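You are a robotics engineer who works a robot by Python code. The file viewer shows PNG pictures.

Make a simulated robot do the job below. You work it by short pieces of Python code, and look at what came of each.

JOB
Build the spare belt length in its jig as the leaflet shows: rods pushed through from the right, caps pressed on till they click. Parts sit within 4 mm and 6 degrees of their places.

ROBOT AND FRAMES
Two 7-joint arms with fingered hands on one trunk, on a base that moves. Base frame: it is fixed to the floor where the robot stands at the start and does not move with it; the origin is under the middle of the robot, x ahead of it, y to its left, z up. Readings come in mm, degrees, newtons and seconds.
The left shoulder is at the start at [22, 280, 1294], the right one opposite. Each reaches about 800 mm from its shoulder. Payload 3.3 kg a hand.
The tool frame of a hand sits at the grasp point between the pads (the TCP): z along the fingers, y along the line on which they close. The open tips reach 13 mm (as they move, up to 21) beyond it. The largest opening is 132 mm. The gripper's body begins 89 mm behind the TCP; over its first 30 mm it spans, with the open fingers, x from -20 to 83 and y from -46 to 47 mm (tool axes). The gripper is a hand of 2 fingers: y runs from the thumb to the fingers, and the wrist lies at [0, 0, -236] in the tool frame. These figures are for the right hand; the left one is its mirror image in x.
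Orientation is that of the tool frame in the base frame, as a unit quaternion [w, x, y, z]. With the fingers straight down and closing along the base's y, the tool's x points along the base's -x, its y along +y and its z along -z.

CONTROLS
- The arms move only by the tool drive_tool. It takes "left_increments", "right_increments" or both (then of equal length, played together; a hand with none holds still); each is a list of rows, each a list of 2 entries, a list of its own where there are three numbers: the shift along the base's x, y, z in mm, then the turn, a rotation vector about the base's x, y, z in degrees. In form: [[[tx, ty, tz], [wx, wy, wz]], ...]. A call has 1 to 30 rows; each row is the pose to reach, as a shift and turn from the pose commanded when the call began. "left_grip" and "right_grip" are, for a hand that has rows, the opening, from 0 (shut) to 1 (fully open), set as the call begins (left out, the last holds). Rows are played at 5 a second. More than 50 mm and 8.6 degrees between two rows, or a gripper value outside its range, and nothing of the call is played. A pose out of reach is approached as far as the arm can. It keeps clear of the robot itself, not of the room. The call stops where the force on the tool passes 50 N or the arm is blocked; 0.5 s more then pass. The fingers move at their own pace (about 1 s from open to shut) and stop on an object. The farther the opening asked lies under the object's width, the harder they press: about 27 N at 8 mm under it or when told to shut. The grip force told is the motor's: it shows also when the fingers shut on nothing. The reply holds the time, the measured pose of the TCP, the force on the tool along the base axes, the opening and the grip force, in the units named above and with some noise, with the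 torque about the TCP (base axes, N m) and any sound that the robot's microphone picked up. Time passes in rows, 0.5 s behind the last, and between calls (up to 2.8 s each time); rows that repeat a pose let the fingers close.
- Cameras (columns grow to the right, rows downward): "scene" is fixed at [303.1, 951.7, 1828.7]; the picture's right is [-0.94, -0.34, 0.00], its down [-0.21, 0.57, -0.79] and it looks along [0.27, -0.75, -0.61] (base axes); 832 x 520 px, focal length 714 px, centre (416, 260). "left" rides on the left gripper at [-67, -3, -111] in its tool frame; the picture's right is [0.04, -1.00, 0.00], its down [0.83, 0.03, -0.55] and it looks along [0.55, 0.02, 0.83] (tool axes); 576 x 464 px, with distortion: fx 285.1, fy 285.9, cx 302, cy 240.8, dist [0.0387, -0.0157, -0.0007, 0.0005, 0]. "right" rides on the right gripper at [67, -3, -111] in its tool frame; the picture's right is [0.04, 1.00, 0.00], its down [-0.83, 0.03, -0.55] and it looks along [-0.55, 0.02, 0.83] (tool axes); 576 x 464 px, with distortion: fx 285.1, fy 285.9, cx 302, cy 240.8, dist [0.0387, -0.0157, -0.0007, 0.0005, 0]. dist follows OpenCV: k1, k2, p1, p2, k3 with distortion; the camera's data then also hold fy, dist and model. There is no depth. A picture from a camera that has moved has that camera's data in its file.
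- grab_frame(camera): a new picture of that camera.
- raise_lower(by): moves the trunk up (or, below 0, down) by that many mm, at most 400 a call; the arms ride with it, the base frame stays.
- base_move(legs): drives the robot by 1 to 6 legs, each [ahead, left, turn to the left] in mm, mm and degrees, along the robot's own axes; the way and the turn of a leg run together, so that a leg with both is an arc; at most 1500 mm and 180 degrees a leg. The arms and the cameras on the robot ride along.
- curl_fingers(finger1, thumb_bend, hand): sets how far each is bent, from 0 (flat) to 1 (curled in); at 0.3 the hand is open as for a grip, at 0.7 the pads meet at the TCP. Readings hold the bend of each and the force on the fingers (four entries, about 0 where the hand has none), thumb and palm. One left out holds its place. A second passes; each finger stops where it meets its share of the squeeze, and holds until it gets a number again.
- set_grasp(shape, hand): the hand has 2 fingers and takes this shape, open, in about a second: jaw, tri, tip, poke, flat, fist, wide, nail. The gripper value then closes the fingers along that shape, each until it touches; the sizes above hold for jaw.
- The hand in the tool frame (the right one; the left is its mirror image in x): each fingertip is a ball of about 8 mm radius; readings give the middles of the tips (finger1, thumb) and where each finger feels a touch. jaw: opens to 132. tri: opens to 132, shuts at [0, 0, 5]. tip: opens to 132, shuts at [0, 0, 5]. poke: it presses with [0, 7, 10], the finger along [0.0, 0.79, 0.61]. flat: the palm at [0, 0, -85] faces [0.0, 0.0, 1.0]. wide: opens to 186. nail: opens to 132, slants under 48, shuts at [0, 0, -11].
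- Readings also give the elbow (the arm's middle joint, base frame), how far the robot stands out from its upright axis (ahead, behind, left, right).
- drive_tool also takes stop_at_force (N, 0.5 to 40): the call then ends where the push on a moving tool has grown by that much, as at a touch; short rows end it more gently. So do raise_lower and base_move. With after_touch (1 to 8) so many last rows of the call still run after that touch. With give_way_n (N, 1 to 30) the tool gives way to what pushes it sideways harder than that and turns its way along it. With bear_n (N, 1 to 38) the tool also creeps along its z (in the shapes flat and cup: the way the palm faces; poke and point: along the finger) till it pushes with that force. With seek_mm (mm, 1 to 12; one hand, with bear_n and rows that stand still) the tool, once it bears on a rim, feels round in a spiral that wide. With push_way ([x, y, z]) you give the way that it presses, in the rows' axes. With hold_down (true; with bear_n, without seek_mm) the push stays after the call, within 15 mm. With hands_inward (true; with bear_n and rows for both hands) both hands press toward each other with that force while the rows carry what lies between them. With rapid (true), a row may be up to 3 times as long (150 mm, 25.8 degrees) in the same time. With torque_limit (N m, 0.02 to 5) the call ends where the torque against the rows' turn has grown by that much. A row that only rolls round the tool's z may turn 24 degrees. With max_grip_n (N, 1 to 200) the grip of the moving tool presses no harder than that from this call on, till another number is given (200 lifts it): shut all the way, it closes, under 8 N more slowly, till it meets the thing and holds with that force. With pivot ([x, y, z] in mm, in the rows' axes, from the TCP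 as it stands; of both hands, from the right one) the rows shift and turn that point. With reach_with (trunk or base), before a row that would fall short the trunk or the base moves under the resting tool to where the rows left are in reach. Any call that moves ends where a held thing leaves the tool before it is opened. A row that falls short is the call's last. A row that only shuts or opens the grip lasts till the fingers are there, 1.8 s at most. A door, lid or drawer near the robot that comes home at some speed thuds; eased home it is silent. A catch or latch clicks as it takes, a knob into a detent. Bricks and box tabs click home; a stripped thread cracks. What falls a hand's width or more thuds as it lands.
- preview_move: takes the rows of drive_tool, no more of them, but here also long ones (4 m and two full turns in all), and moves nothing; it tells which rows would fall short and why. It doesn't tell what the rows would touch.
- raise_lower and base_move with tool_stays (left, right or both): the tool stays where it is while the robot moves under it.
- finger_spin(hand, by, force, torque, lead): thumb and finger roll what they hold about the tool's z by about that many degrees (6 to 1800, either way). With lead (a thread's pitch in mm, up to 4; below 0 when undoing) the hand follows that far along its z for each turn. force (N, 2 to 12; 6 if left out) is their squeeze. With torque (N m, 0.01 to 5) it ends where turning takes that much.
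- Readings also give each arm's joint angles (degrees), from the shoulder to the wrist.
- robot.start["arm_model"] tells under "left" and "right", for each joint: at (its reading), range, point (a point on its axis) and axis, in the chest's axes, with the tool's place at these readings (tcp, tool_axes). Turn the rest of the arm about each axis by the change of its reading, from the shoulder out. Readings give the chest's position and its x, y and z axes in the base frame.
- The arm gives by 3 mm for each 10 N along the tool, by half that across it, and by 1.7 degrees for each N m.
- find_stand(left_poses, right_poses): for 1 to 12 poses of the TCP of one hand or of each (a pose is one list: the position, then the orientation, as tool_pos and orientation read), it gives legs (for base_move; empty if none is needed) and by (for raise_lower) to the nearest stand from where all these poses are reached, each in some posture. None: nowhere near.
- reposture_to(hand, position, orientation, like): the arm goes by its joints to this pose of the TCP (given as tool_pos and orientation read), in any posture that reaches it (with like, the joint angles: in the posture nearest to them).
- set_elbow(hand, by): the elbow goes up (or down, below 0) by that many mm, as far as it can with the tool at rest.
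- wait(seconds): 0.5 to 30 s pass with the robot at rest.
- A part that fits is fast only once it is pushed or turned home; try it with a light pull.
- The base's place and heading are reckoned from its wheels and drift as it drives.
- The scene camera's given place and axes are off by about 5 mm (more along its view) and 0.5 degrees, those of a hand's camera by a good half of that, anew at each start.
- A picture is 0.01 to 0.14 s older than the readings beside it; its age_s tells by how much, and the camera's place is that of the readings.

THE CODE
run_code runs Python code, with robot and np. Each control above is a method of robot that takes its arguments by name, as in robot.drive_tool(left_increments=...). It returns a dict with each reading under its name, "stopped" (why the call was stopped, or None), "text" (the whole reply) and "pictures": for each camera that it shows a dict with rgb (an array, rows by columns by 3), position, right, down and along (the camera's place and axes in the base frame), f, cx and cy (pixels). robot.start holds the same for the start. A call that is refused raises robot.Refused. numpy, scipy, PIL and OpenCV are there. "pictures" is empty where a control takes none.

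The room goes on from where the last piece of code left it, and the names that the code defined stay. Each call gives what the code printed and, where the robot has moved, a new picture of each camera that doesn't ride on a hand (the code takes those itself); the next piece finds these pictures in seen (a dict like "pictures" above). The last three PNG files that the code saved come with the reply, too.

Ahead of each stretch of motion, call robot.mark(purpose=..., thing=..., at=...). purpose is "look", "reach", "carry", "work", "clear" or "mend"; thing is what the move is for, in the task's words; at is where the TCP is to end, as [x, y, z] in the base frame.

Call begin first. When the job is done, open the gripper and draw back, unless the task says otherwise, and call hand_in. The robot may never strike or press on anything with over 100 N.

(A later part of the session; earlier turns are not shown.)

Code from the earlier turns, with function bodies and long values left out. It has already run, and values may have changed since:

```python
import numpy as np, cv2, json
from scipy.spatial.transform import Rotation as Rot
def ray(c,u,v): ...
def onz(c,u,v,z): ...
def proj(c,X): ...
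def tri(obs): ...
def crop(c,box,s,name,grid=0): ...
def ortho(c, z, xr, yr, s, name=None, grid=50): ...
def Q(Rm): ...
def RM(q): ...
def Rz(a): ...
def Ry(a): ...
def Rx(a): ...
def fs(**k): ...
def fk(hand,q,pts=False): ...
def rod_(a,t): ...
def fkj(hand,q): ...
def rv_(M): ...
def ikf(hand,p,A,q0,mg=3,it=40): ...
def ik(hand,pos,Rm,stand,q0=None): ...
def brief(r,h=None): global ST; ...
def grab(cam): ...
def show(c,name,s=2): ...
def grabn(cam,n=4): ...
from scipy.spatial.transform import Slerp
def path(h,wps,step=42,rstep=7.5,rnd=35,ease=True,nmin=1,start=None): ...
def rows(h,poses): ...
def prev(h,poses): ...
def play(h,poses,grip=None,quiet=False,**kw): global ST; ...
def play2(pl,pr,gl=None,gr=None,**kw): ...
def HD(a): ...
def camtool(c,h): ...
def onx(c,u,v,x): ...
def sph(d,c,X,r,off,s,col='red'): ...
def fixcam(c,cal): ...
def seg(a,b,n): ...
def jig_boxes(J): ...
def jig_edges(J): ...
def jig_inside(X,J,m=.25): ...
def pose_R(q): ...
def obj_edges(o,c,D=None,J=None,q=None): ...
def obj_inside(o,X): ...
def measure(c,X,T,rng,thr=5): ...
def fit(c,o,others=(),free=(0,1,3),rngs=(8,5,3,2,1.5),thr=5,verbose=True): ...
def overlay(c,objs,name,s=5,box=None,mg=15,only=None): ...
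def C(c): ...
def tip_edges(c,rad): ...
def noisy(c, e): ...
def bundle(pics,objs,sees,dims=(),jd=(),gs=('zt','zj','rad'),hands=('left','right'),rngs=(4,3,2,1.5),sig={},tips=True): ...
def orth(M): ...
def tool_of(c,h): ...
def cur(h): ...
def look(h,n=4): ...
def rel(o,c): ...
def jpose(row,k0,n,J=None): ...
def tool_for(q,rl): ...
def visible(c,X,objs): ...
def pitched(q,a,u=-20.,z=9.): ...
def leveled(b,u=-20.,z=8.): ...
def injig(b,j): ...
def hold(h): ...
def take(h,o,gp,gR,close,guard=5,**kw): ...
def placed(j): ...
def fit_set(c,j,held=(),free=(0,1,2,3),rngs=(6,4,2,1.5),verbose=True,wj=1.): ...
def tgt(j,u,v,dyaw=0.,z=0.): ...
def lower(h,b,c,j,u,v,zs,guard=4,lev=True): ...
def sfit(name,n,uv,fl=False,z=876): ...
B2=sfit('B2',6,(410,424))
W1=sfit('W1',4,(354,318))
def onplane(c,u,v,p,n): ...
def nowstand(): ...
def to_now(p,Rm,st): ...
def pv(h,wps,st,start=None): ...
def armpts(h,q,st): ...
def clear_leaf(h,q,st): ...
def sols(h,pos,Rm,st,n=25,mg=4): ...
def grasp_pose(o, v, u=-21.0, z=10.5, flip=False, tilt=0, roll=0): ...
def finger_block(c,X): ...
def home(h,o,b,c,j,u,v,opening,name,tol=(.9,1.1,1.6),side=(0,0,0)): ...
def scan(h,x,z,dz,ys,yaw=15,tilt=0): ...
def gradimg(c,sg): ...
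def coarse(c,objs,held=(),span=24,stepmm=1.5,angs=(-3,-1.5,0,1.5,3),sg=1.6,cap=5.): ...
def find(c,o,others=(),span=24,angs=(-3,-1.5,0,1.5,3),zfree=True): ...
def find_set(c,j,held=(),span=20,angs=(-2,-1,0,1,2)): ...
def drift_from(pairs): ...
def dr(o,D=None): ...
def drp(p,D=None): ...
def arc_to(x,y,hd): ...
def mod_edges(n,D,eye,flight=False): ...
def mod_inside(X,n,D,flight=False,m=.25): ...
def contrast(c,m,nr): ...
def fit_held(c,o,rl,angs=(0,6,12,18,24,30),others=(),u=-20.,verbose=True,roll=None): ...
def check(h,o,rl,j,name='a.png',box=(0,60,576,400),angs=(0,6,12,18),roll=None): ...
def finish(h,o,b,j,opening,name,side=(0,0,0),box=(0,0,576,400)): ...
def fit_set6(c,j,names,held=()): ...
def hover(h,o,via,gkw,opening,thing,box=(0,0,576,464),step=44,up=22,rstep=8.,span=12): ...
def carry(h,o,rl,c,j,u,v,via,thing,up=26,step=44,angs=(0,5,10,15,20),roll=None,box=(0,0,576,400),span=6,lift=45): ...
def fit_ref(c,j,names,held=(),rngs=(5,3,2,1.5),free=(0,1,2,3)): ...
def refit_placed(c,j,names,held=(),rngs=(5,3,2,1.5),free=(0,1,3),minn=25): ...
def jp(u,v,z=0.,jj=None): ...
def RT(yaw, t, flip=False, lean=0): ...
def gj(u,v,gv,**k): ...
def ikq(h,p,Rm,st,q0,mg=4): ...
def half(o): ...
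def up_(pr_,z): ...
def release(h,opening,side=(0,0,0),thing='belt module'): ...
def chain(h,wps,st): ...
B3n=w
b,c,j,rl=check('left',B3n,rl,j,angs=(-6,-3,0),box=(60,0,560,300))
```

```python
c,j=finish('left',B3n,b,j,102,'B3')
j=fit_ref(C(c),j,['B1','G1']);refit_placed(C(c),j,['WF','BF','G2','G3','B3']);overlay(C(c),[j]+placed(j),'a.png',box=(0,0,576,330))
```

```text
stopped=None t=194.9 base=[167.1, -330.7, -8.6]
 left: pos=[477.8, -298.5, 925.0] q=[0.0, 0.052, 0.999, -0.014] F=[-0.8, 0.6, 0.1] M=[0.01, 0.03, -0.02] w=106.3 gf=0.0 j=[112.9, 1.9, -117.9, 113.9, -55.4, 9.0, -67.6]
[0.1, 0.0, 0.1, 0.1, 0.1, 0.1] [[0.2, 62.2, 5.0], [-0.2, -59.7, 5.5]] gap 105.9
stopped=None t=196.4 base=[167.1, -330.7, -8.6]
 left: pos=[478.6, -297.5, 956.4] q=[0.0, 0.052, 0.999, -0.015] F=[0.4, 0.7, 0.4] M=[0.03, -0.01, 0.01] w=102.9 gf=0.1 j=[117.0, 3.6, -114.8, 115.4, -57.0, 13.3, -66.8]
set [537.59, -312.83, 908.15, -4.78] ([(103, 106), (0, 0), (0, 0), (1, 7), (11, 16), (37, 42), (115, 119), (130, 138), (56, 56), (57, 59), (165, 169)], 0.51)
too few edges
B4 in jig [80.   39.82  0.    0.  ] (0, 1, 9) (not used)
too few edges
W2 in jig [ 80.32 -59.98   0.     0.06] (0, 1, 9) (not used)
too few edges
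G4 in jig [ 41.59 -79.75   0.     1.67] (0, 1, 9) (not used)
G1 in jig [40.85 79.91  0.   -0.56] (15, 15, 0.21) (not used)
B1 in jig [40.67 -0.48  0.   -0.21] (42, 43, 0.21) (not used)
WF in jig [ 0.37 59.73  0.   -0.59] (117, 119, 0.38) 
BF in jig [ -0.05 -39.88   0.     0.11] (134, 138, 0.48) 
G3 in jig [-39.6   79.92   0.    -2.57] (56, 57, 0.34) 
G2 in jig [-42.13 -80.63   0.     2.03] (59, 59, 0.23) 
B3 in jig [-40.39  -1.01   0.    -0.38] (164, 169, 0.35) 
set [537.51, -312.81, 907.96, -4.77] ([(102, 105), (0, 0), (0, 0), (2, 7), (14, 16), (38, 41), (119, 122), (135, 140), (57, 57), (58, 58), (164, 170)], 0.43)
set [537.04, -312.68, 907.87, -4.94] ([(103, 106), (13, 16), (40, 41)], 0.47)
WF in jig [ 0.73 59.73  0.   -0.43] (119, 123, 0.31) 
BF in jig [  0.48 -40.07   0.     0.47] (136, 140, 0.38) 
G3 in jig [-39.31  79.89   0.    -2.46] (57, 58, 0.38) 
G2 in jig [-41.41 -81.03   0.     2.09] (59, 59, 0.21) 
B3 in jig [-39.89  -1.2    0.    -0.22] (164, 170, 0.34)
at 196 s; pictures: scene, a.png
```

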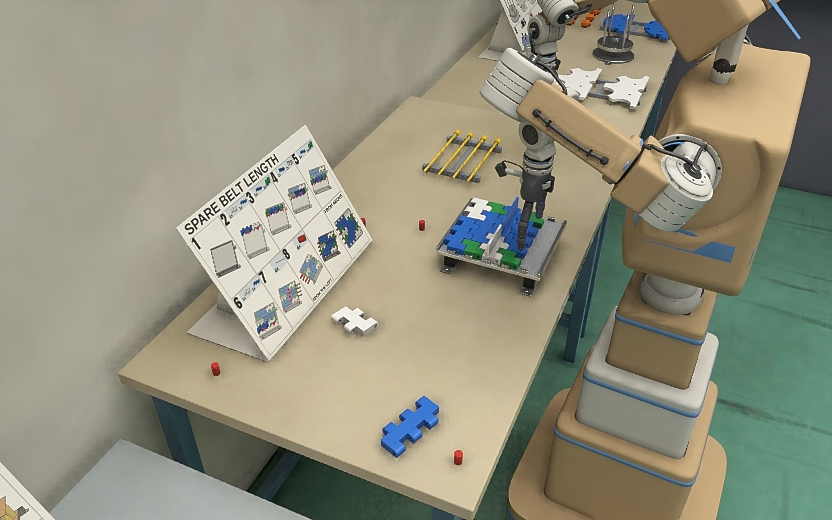

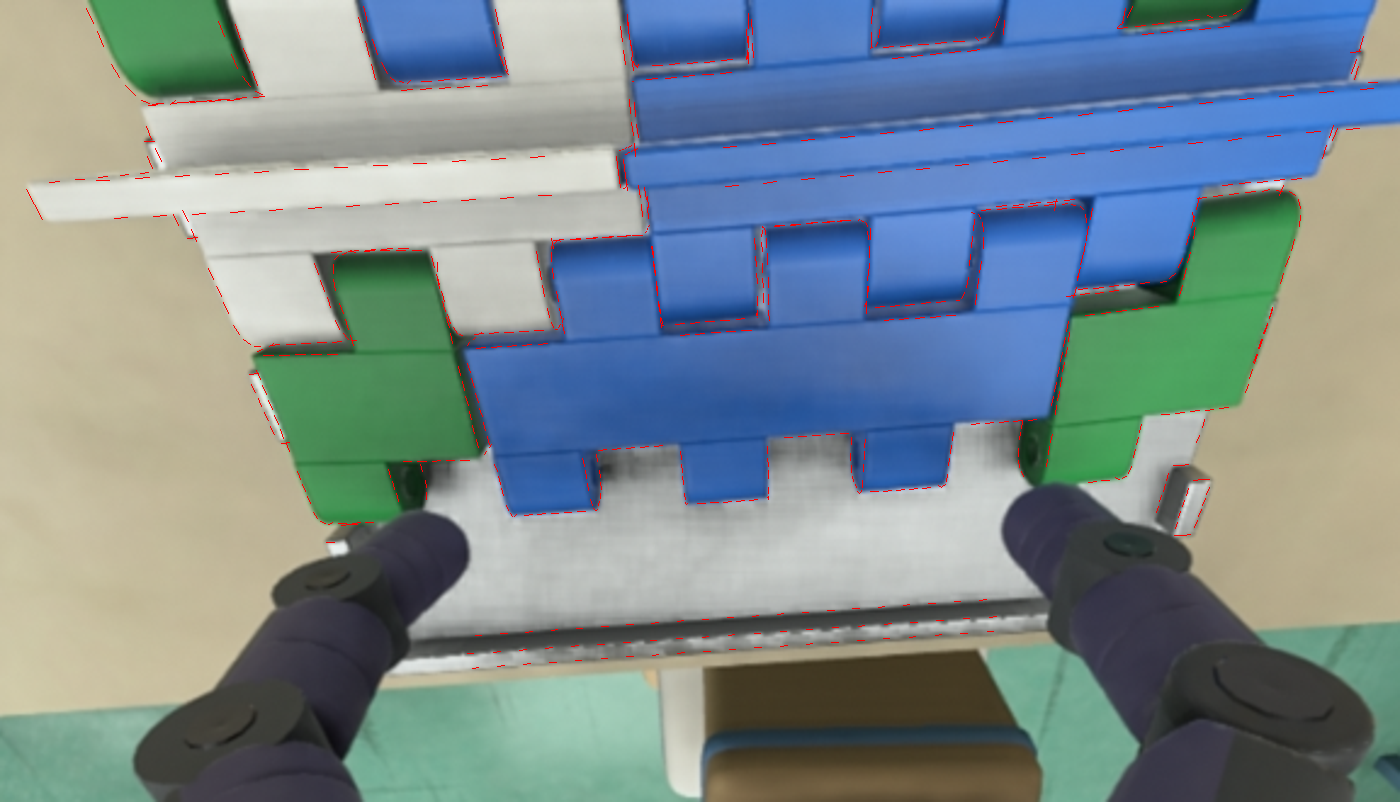

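```python
gkB=dict(v=10,u=-20.7,z=11.8)
for nm,o in (('plain',dr(B2)),('half',dr(half(B2)))):
  for tl_ in (0,10,-10):
    gp,gR=grasp_pose(o,tilt=tl_,**gkB);p0,R0_=cur('left');sl=Slerp([0,1],Rot.from_matrix([R0_,gR]))
    pp=path('left',[(np.array([480,-215,972.]),sl(.12).as_matrix()),(np.array([545,100,965.]),sl(.85).as_matrix()),(gp+[0,0,48],gR),(gp,gR)],rnd=35,step=46,rstep=8.3)
    print(nm,tl_,len(pp),prev('left',pp).split('\n')[0][:200])
```

```text
plain 0 14 left hand would fall short: row 11, 12, 13, 14 (row 11: joint 3, 7 at its end (1 is at the shoulder); short by 20.0 mm and 1.0 degrees; another posture of the arm reaches the last pose; with reach_wit
plain 10 14 left hand would fall short: row 11, 12, 13, 14 (row 11: joint 3, 7 at its end (1 is at the shoulder); short by 34.0 mm and 1.0 degrees; another posture of the arm reaches the last pose; with reach_wit
plain -10 14 left hand would fall short: row 11, 12, 13, 14 (row 11: joint 3, 7 at its end (1 is at the shoulder); short by 19.0 mm and 1.0 degrees; another posture of the arm reaches the last pose; with reach_wit
half 0 22 every row is in reach
half 10 22 every row is in reach
half -10 22 every row is in reach
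at 196 s; pictures: scene
```

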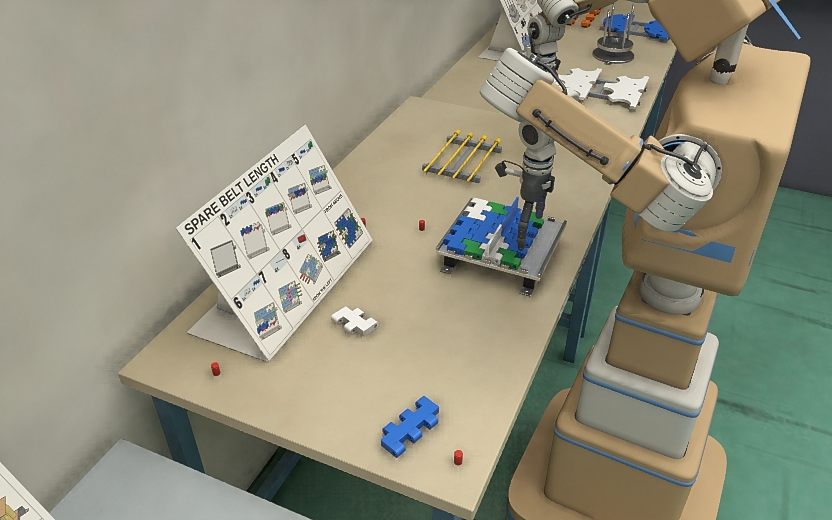

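```python
w,c=hover('left',dr(half(B2)),[((480,-215,976),.1),((545,100,965),.85)],gkB,108,'blue module',up=22,span=14,step=46,rstep=8.3)
```

```text
22 every row is in reach
stopped=None t=202.0 base=[167.1, -330.7, -8.6]
 left: pos=[581.9, 196.7, 901.8] q=[-0.001, 0.978, -0.209, 0.0] F=[0.1, -0.3, -0.8] M=[0.02, 0.01, 0.0] w=105.6 gf=0.0 j=[113.0, 71.4, -130.7, 77.7, -72.0, 10.7, -10.0]
B2 [565.22, 212.24, 859.16, 155.47] edges/vis/med (195, 199, 0.22)
to go [ -1.75  -1.69 -25.36]
at 202 s; pictures: scene, a.png
```

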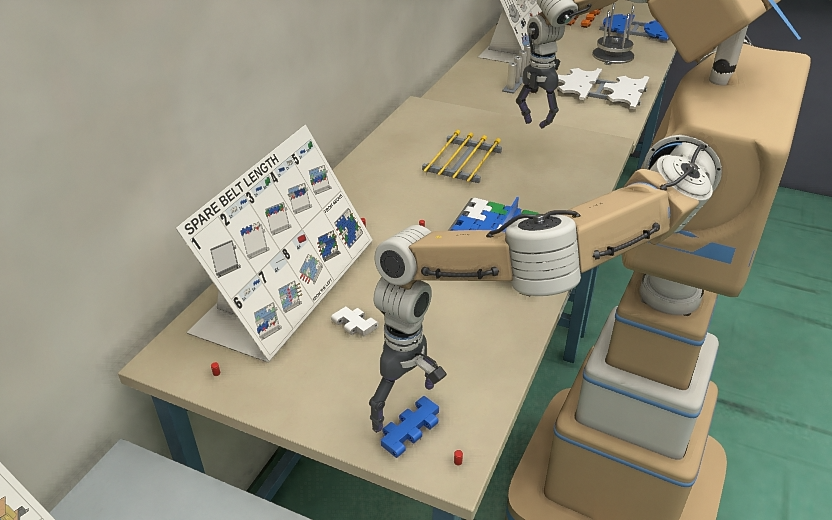

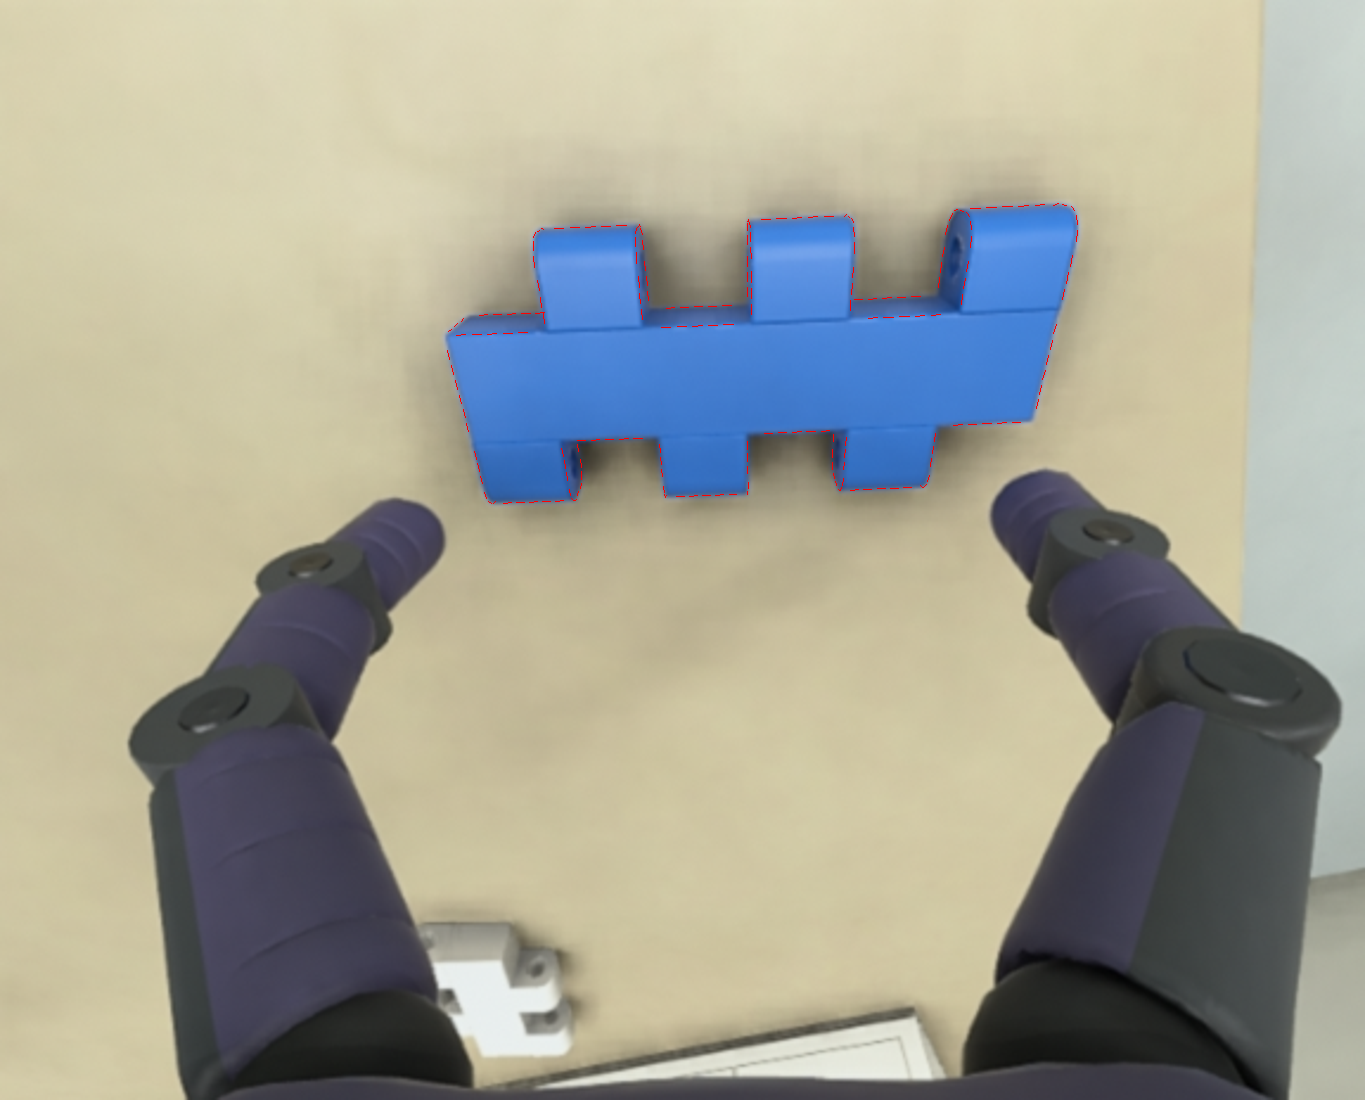

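```python
B2n=w;gp,gR=grasp_pose(w,v=10,u=-20.5,z=11.8)
b,c,rl=take('left',w,gp,gR,84)
b=fit_held(c,B2n,rl,angs=(0,3));rl=rel(b,c);print(rl[0]);overlay(C(c),[b],'a.png',box=(60,60,520,340))
```

```text
stopped=None t=203.4 base=[167.1, -330.7, -8.6]
 left: pos=[581.7, 195.1, 874.5] q=[0.0, 0.978, -0.209, 0.0] F=[0.4, -1.2, 0.0] M=[0.0, 0.02, 0.01] w=105.6 gf=0.1 j=[105.0, 71.4, -126.0, 76.8, -68.7, 9.3, -9.8]
stopped=None t=204.5 base=[167.1, -330.7, -8.6]
 left: pos=[581.5, 195.4, 874.7] q=[-0.001, 0.978, -0.209, 0.0] F=[-1.1, 0.6, 0.8] M=[0.08, 0.01, -0.03] w=89.8 gf=25.3 j=[105.1, 71.5, -126.1, 76.9, -68.7, 9.1, -9.8]
[29.1, 0.0, 0.0, 0.0, 27.9, 0.0] [[-0.3, 52.2, 4.2], [-0.4, -54.8, 5.0]]
B2 [567.24, 212.97, 859.62, 155.44] edges/vis/med (178, 184, 0.21)
in hand [-20.86 -10.84  15.11]
held [567.22, 213.05, 859.63, 155.24, 0.75, -0.22] (179, 185, 0.21)
[-20.91 -10.9   15.1 ]
at 205 s; pictures: scene, a.png
```

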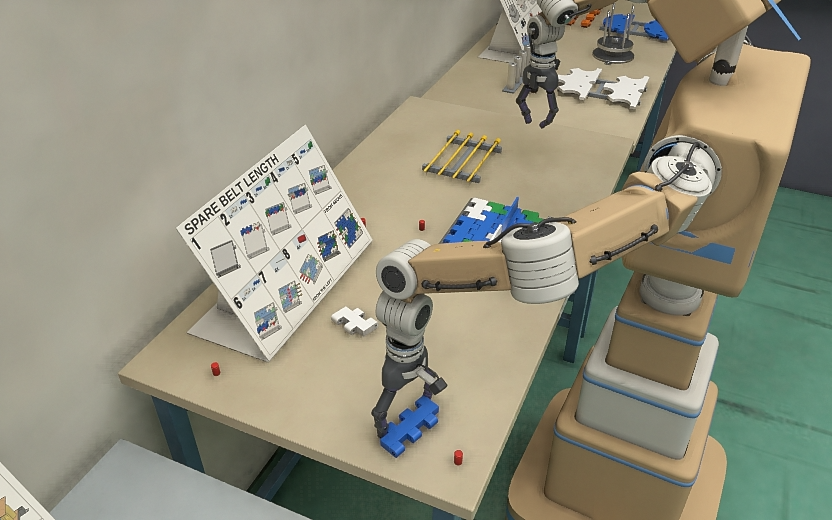

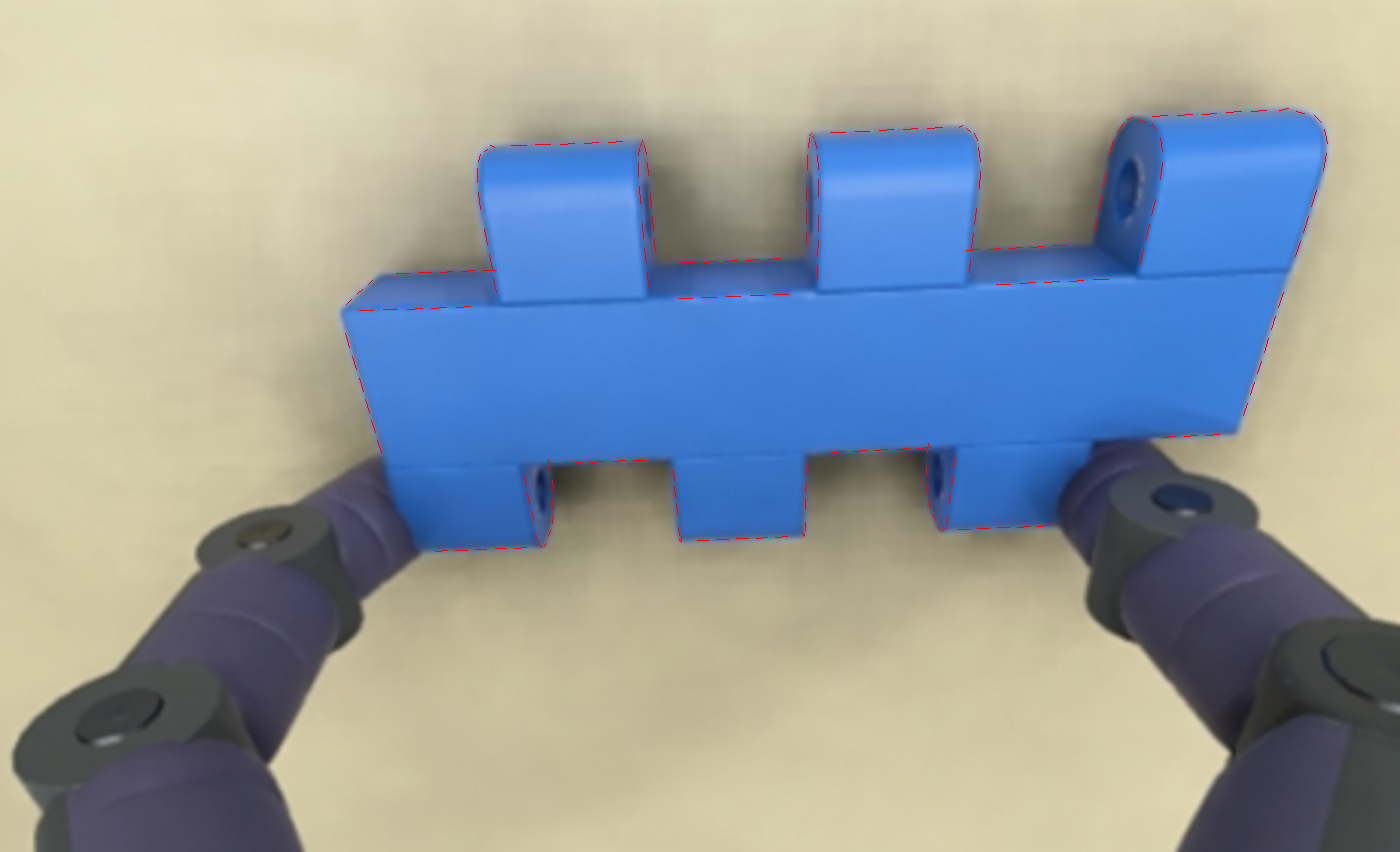

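```python
b=fit_held(c,B2n,rl,angs=(0,),roll=0.);rl=rel(b,c)
res=carry('left',B2n,rl,c,j,-79.8,38.6,[((540,110,962),.2),((450,-130,972),.88)],'blue module',up=29,lift=45,angs=(0,5,10,15),step=46,roll=0.)
if res: b,c,j,rl=res
```

```text
held [567.25, 212.97, 859.62, 155.45, 0.0, 0.09] (177, 184, 0.21)
24 every row is in reach
stopped=None t=210.4 base=[167.1, -330.7, -8.6]
 left: pos=[440.7, -255.7, 951.8] q=[-0.002, 0.042, 0.999, 0.001] F=[-0.1, -0.3, 0.2] M=[0.02, 0.03, 0.0] w=89.0 gf=17.6 j=[120.5, 5.7, -117.6, 129.7, -53.4, 8.6, -56.8]
[20.3, 0.1, 0.0, 0.0, 17.3, 0.0]
held [457.31, -267.77, 933.48, -4.86, 0.0, 10.66] (180, 185, 0.29)
set [538.16, -313.19, 909.04, -5.07] ([(47, 47), (0, 0), (0, 0), (0, 0), (0, 0), (0, 0), (25, 27), (16, 16), (53, 53), (18, 19), (86, 89)], 0.38)
in jig [-82.72  38.1   28.     0.21   0.     0.  ] pitch 10.7
at 210 s; pictures: scene, a.png
```

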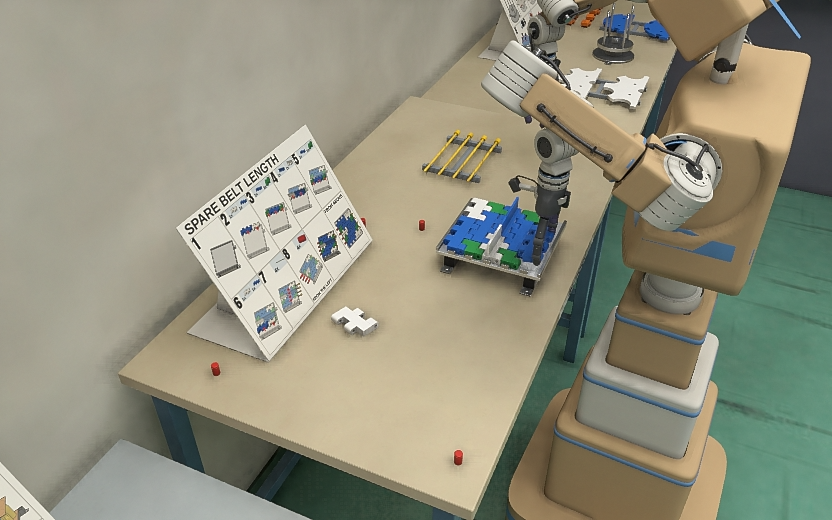

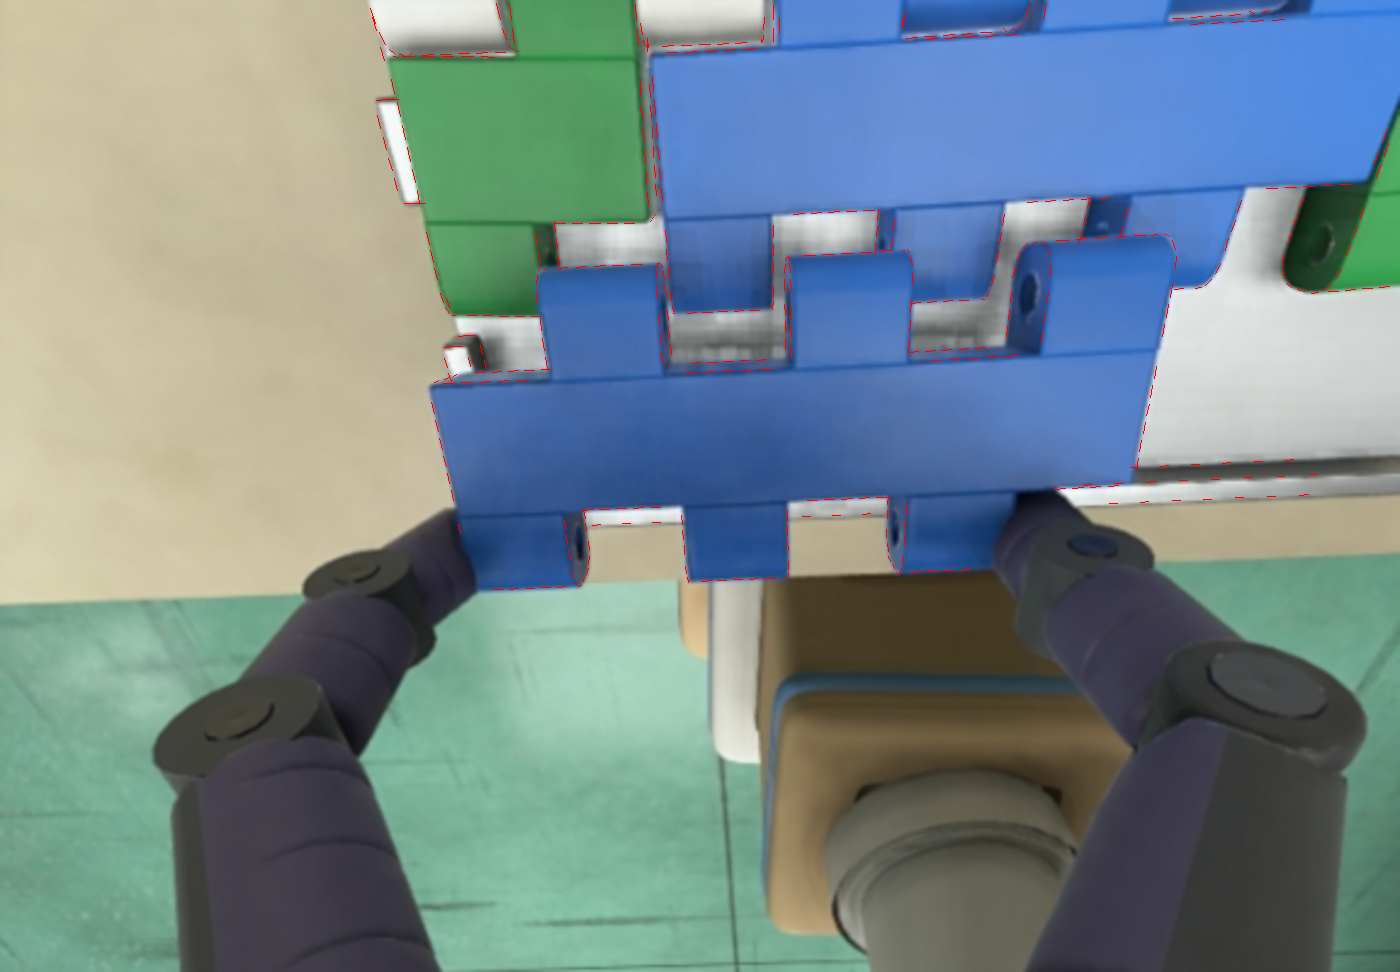

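```python
r=lower('left',b,c,j,-80.5,38.7,[26.5,25,24.4])
b,c,j,rl=check('left',B2n,rl,j,angs=(0,3),box=(60,0,560,300),roll=0.);refit_placed(C(c),j,['G3','B3'],held=[b])
```

```text
step [  2.31   0.47 -28.  ]
stopped=None t=211.5 base=[167.1, -330.7, -8.6]
 left: pos=[441.9, -254.2, 948.4] q=[-0.001, 0.042, 0.999, 0.0] F=[0.2, 0.1, -0.5] M=[0.03, 0.01, 0.0] w=89.0 gf=18.2 j=[119.9, 5.7, -118.1, 129.1, -53.4, 8.1, -57.5]
held [458.47, -267.81, 929.53, -4.65, 0.0, 9.53] (179, 188, 0.28)
set [537.24, -313.42, 908.76, -4.96] ([(49, 49), (0, 0), (0, 0), (0, 0), (0, 0), (0, 0), (27, 29), (18, 18), (52, 53), (16, 16), (83, 85)], 0.46)
in jig [-80.82  38.64  23.97   0.3    0.     0.  ] pitch 9.5
G3 in jig [-39.14  79.88   0.    -3.16] (52, 53, 0.37) 
B3 in jig [-39.64  -1.28   0.    -0.19] (82, 85, 0.33)
at 211 s; pictures: scene, a.png
```

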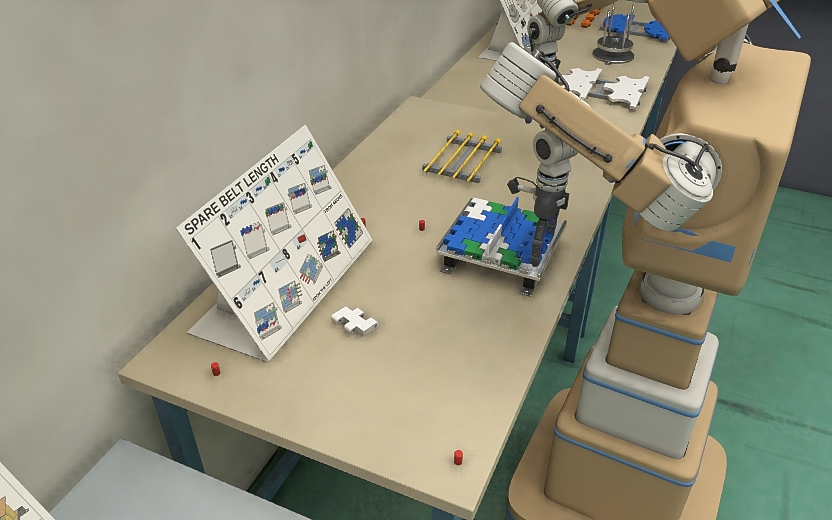

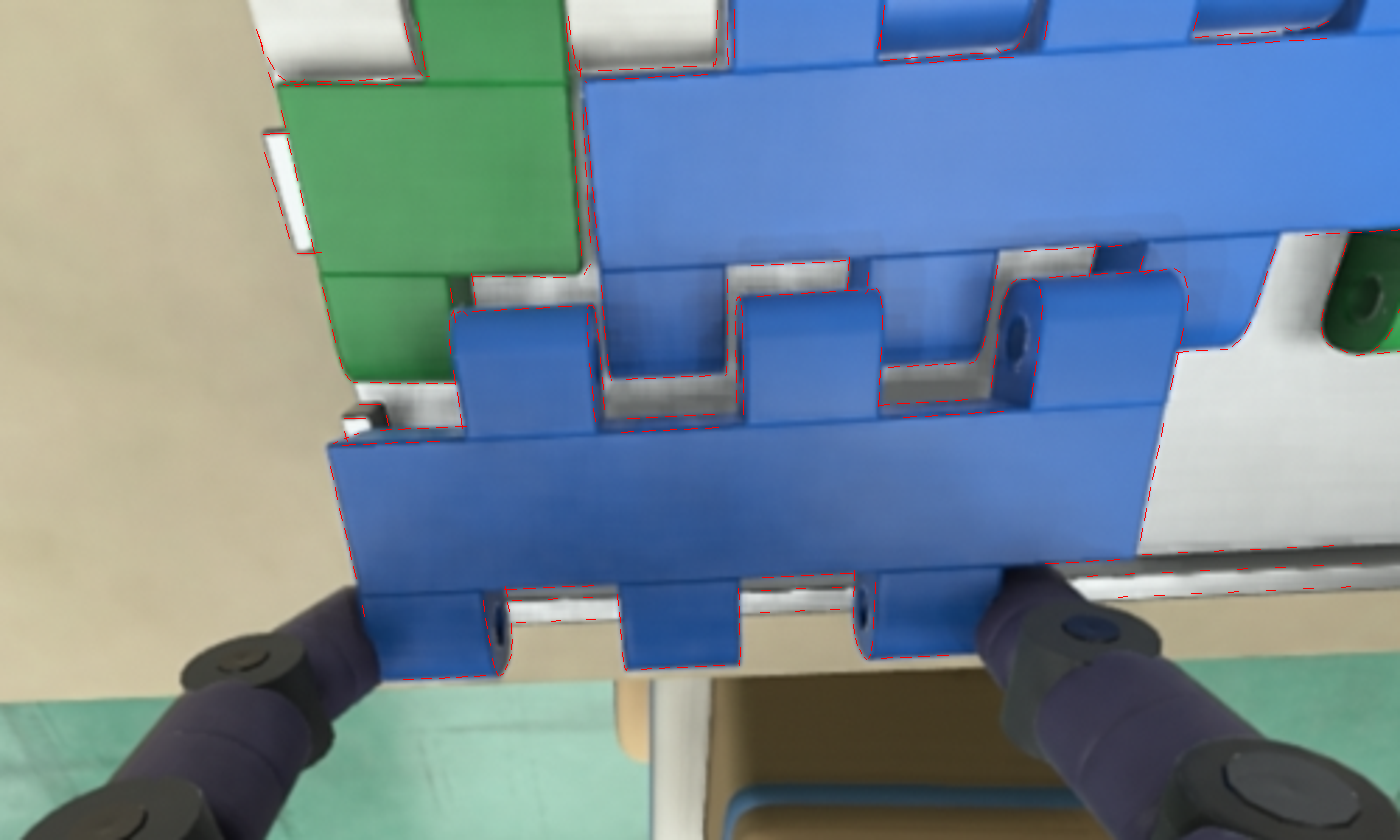

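```python
r=lower('left',b,c,j,-79.9,38.8,[22,19,16,13,11],guard=3)
b,c,j,rl=check('left',B2n,rl,j,angs=(0,-3,-6),box=(60,0,560,300),roll=0.);refit_placed(C(c),j,['G3','B3'],held=[b])
```

```text
step [  0.99   0.18 -23.97]
stopped=None t=212.9 base=[167.1, -330.7, -8.6]
 left: pos=[443.3, -254.0, 934.7] q=[-0.003, 0.047, 0.999, 0.002] F=[-0.5, -0.6, -1.6] M=[0.04, 0.03, -0.02] w=89.0 gf=18.8 j=[117.6, 5.1, -119.7, 128.2, -53.2, 5.9, -58.9]
held [459.12, -265.82, 915.58, -5.15, 0.0, 9.19] (170, 188, 0.38)
set [536.61, -312.58, 908.65, -5.03] ([(56, 57), (0, 0), (0, 0), (0, 0), (0, 0), (0, 0), (28, 29), (18, 18), (57, 57), (7, 7), (89, 93)], 0.44)
in jig [-79.75  39.79  10.03  -0.12   0.     0.  ] pitch 9.2
G3 in jig [-38.85  79.76   0.    -2.5 ] (54, 55, 0.45) 
B3 in jig [-39.46  -1.42   0.    -0.44] (89, 92, 0.51)
at 213 s; pictures: scene, a.png
```

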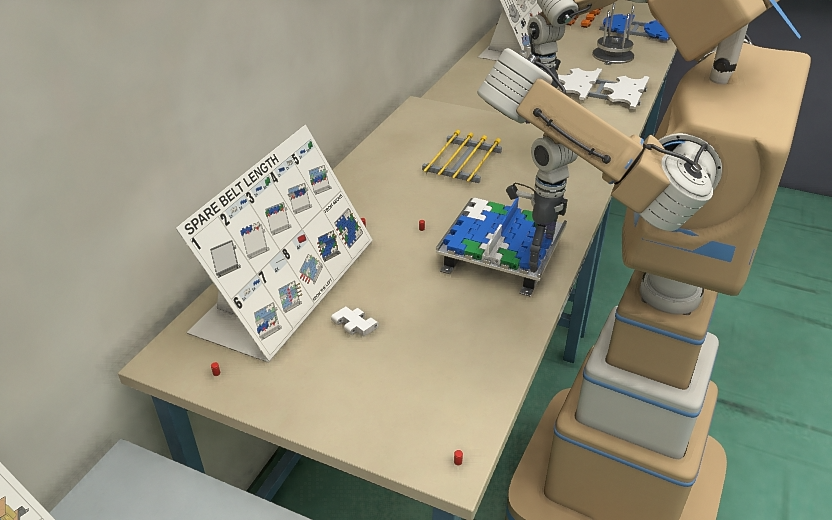

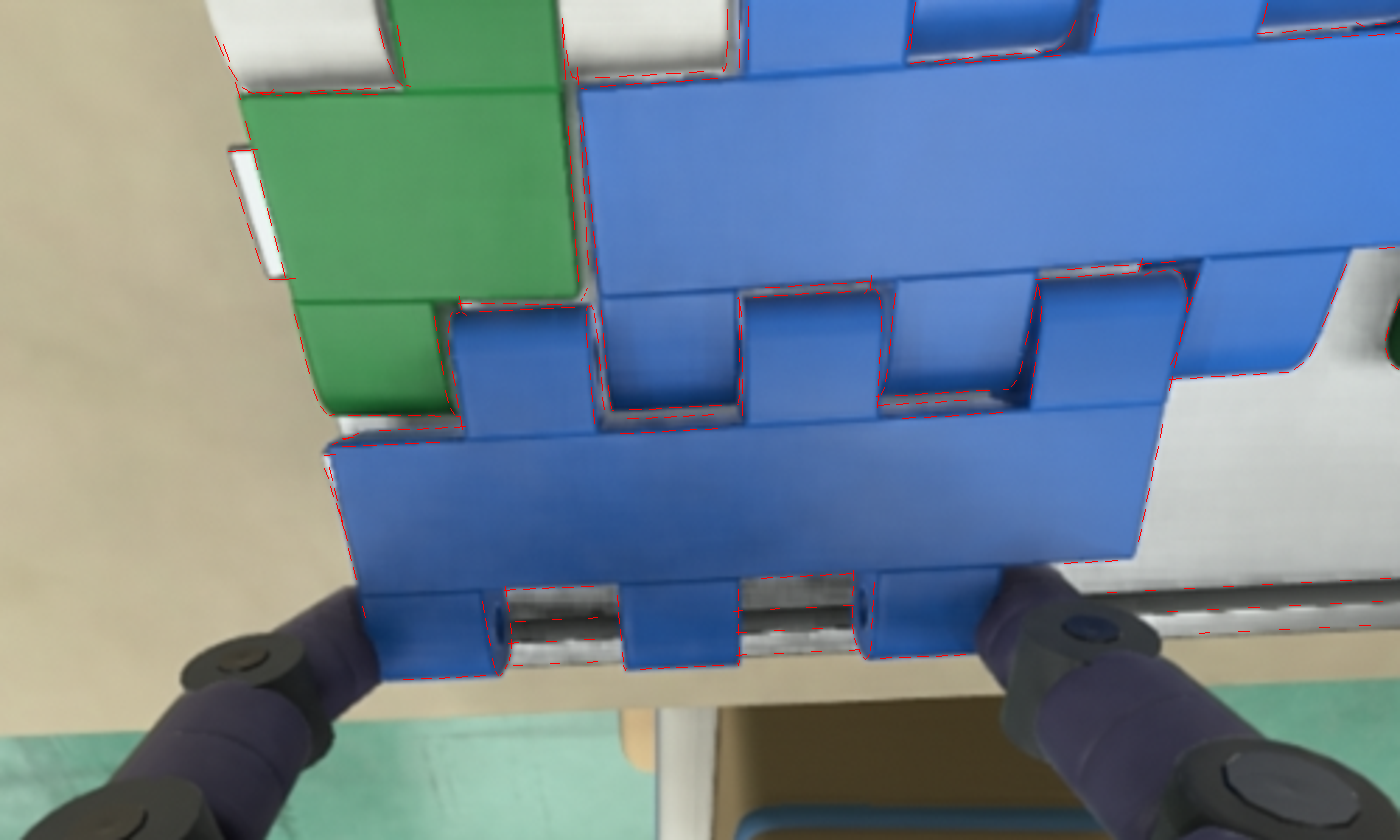

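```python
r=lower('left',b,c,j,-79.7,39.7,[8,5.5,3,1.3,0.3],guard=4)
b,c,j,rl=check('left',B2n,rl,j,angs=(-9,-6,-3),box=(60,0,560,300),roll=0.);refit_placed(C(c),j,['G3','B3'],held=[b])
```

```text
step [  0.02  -0.13 -10.03]
stopped=None t=214.4 base=[167.1, -330.7, -8.6]
 left: pos=[443.0, -253.8, 925.0] q=[-0.002, 0.047, 0.999, 0.001] F=[-0.2, 0.9, 0.6] M=[-0.03, -0.02, 0.01] w=88.9 gf=17.6 j=[116.0, 4.5, -120.5, 127.4, -53.1, 4.2, -59.3]
held [462.05, -269.05, 909.36, -4.88, 0.0, 0.53] (164, 185, 0.26)
set [537.88, -314.02, 908.82, -4.91] ([(63, 64), (0, 0), (0, 0), (0, 0), (0, 0), (0, 0), (25, 27), (15, 15), (57, 59), (3, 3), (80, 86)], 0.39)
in jig [-79.32  38.32   0.73   0.02   0.     0.  ] pitch 0.5
G3 in jig [-38.79  79.71   0.    -2.31] (55, 57, 0.34) 
B3 in jig [-39.4   -1.18   0.    -0.29] (79, 85, 0.44)
at 214 s; pictures: scene, a.png
```

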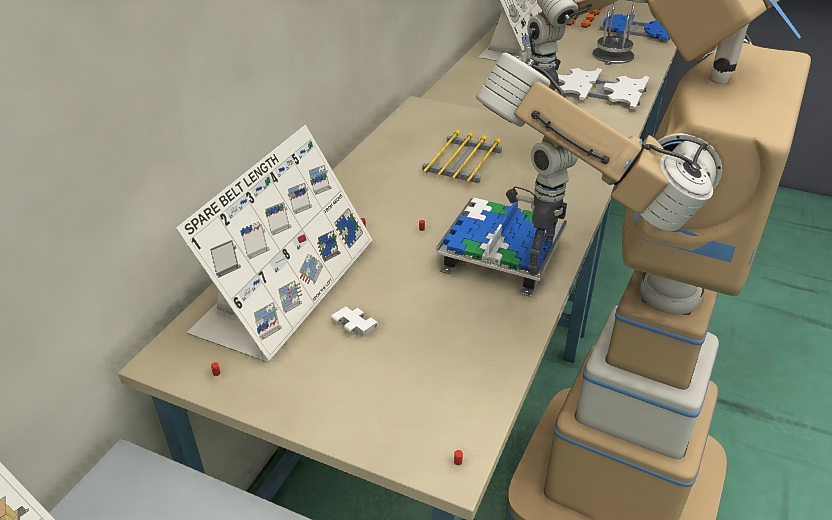

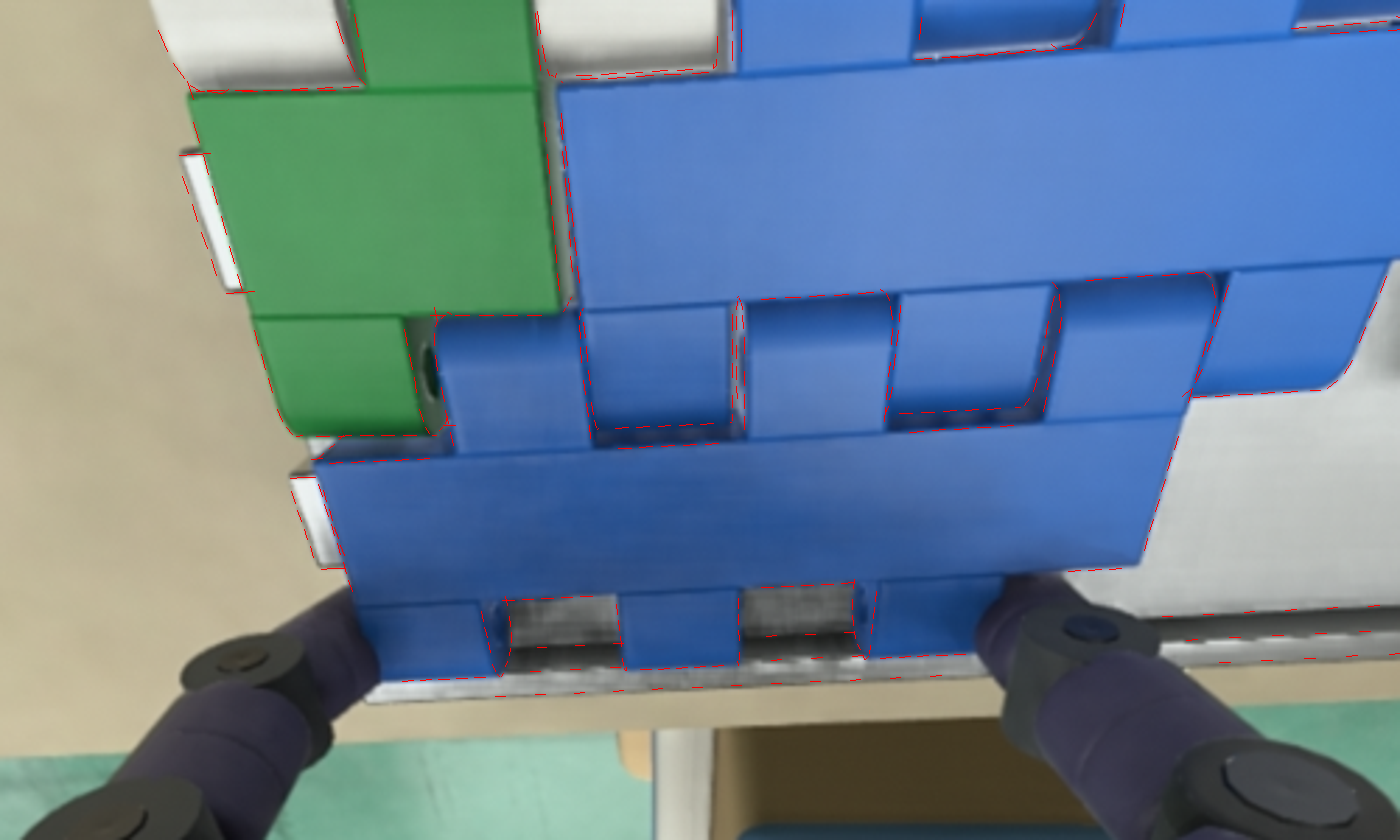

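```python
r=lower('left',b,c,j,-79.6,40.1,[0.5,0.4],guard=5)
b,c,j,rl=check('left',B2n,rl,j,angs=(0,-3),box=(60,0,560,300),roll=0.);refit_placed(C(c),j,['G3','B3'],held=[b])
```

```text
step [-0.12  1.8  -0.73]
stopped=None t=215.1 base=[167.1, -330.7, -8.6]
 left: pos=[443.1, -253.9, 924.4] q=[-0.002, 0.045, 0.999, 0.0] F=[0.6, -0.5, 0.5] M=[-0.04, 0.0, 0.03] w=88.9 gf=17.7 j=[116.0, 4.7, -120.5, 127.7, -53.1, 4.0, -59.3]
held [461.49, -265.2, 909.12, -5.16, 0.0, 0.7] (167, 185, 0.38)
set [537.56, -311.88, 909.72, -4.8] ([(56, 61), (0, 0), (0, 0), (0, 0), (0, 0), (0, 0), (23, 27), (11, 14), (54, 56), (0, 0), (67, 89)], 0.43)
in jig [-79.6   40.15  -0.35  -0.36   0.     0.  ] pitch 0.7
G3 in jig [-38.73  79.77   0.    -2.14] (55, 56, 0.32) 
B3 in jig [-39.39  -0.28   0.    -0.31] (81, 86, 0.44)
at 215 s; pictures: scene, a.png
```

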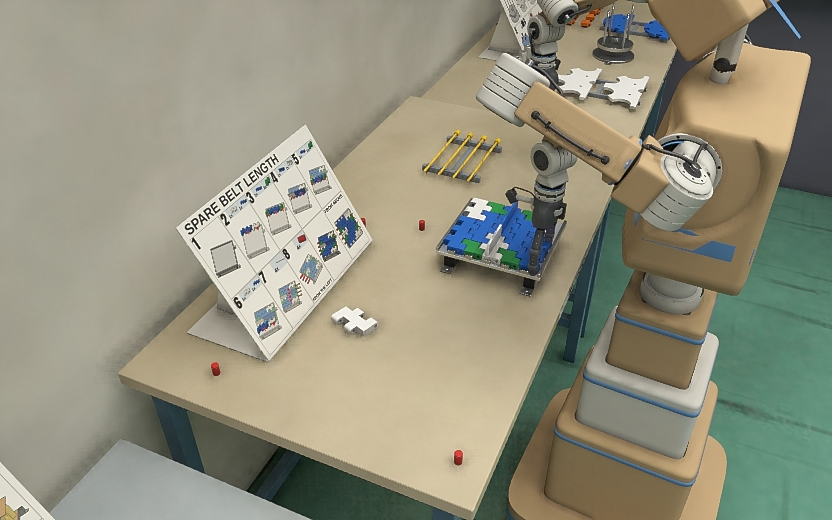

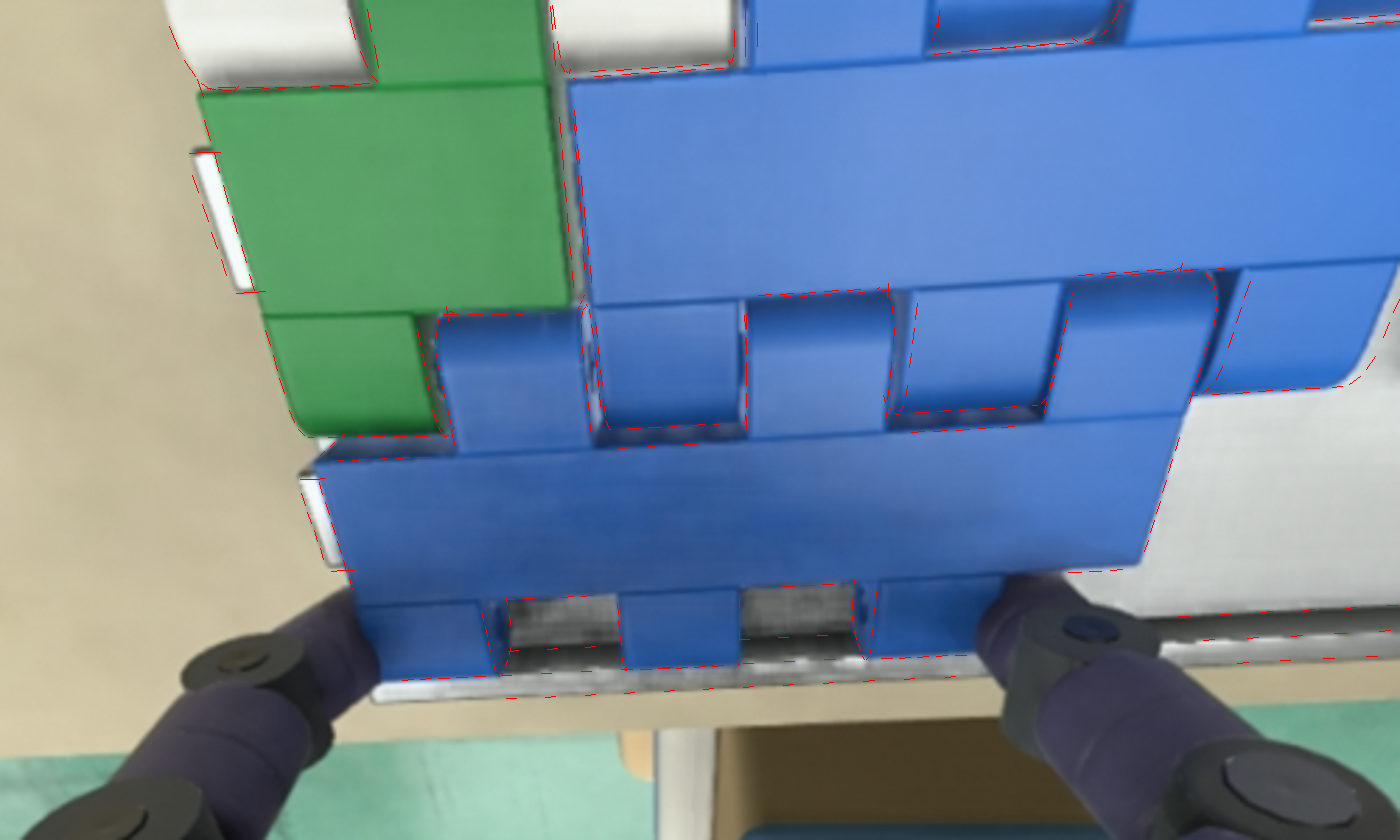

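```python
c,j=finish('left',B2n,b,j,104,'B2')
overlay(C(c),[j]+placed(j),'b.png',box=(0,0,576,330))
gkW=dict(v=10,u=-20.6,z=11.8)
w,c=hover('left',dr(W1),[((470,-170,978),.15),((690,-40,960),.85)],gkW,68,'white module',up=22,span=14,step=46,rstep=8.3)
```

```text
stopped=None t=216.4 base=[167.1, -330.7, -8.6]
 left: pos=[443.0, -253.8, 924.4] q=[-0.002, 0.046, 0.999, 0.002] F=[1.5, 0.1, 0.1] M=[-0.03, 0.01, 0.05] w=105.3 gf=0.1 j=[116.0, 4.6, -120.5, 127.6, -53.2, 4.2, -59.3]
[0.1, 0.0, 0.0, 0.1, 0.5, 0.1] [[-0.2, 59.8, 5.2], [-0.7, -61.4, 4.8]] gap 105.19999999999999
stopped=None t=217.8 base=[167.1, -330.7, -8.6]
 left: pos=[443.8, -252.8, 955.6] q=[-0.001, 0.047, 0.999, 0.001] F=[0.0, -0.2, 1.0] M=[-0.02, -0.01, 0.0] w=104.8 gf=0.0 j=[120.7, 6.9, -117.0, 129.4, -54.2, 9.6, -58.5]
set [537.49, -312.9, 910.1, -4.72] ([(85, 85), (0, 0), (0, 0), (0, 0), (0, 0), (0, 0), (27, 31), (18, 23), (56, 59), (7, 20), (100, 104), (173, 177)], 0.51)
too few edges
B4 in jig [80.   39.82  0.    0.  ] (0, 1, 9) (not used)
too few edges
W2 in jig [ 80.32 -59.98   0.     0.06] (0, 1, 9) (not used)
too few edges
G4 in jig [ 41.59 -79.75   0.     1.67] (0, 1, 9) (not used)
too few edges
G1 in jig [40.51 80.95  0.    0.44] (0, 1, 9) (not used)
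too few edges
B1 in jig [41.18 -0.48  0.    0.05] (0, 1, 9) (not used)
WF in jig [ 0.43 59.8   0.   -1.22] (30, 33, 0.31) (not used)
BF in jig [  0.69 -38.39   0.     1.31] (16, 16, 0.2) (not used)
G3 in jig [-38.68  80.23   0.    -2.76] (60, 60, 0.41) 
G2 in jig [-41.75 -79.75   0.     2.39] (21, 21, 0.13) (not used)
B3 in jig [-39.53  -0.3    0.    -0.62] (98, 103, 0.3) 
B2 in jig [-79.55  39.94   0.    -0.1 ] (171, 177, 0.37) 
set [537.35, -313.0, 909.93, -4.81] ([(80, 81), (0, 0), (0, 0), (0, 0), (0, 0), (0, 0), (26, 30), (17, 23), (61, 62), (8, 20), (100, 104), (167, 175)], 0.39)
12 every row is in reach
stopped=None t=220.7 base=[167.1, -330.7, -8.6]
 left: pos=[742.7, -6.3, 895.9] q=[0.001, -0.531, 0.847, 0.0] F=[-0.4, 0.8, 0.2] M=[-0.01, -0.02, 0.02] w=67.9 gf=0.0 j=[95.1, 20.3, -135.7, 34.3, -64.4, 37.6, -85.9]
W1 [758.11, 3.89, 859.75, 64.09] edges/vis/med (127, 136, 0.21)
to go [ -2.18  -2.54 -20.2 ]
at 221 s; pictures: scene, b.png, a.png
```

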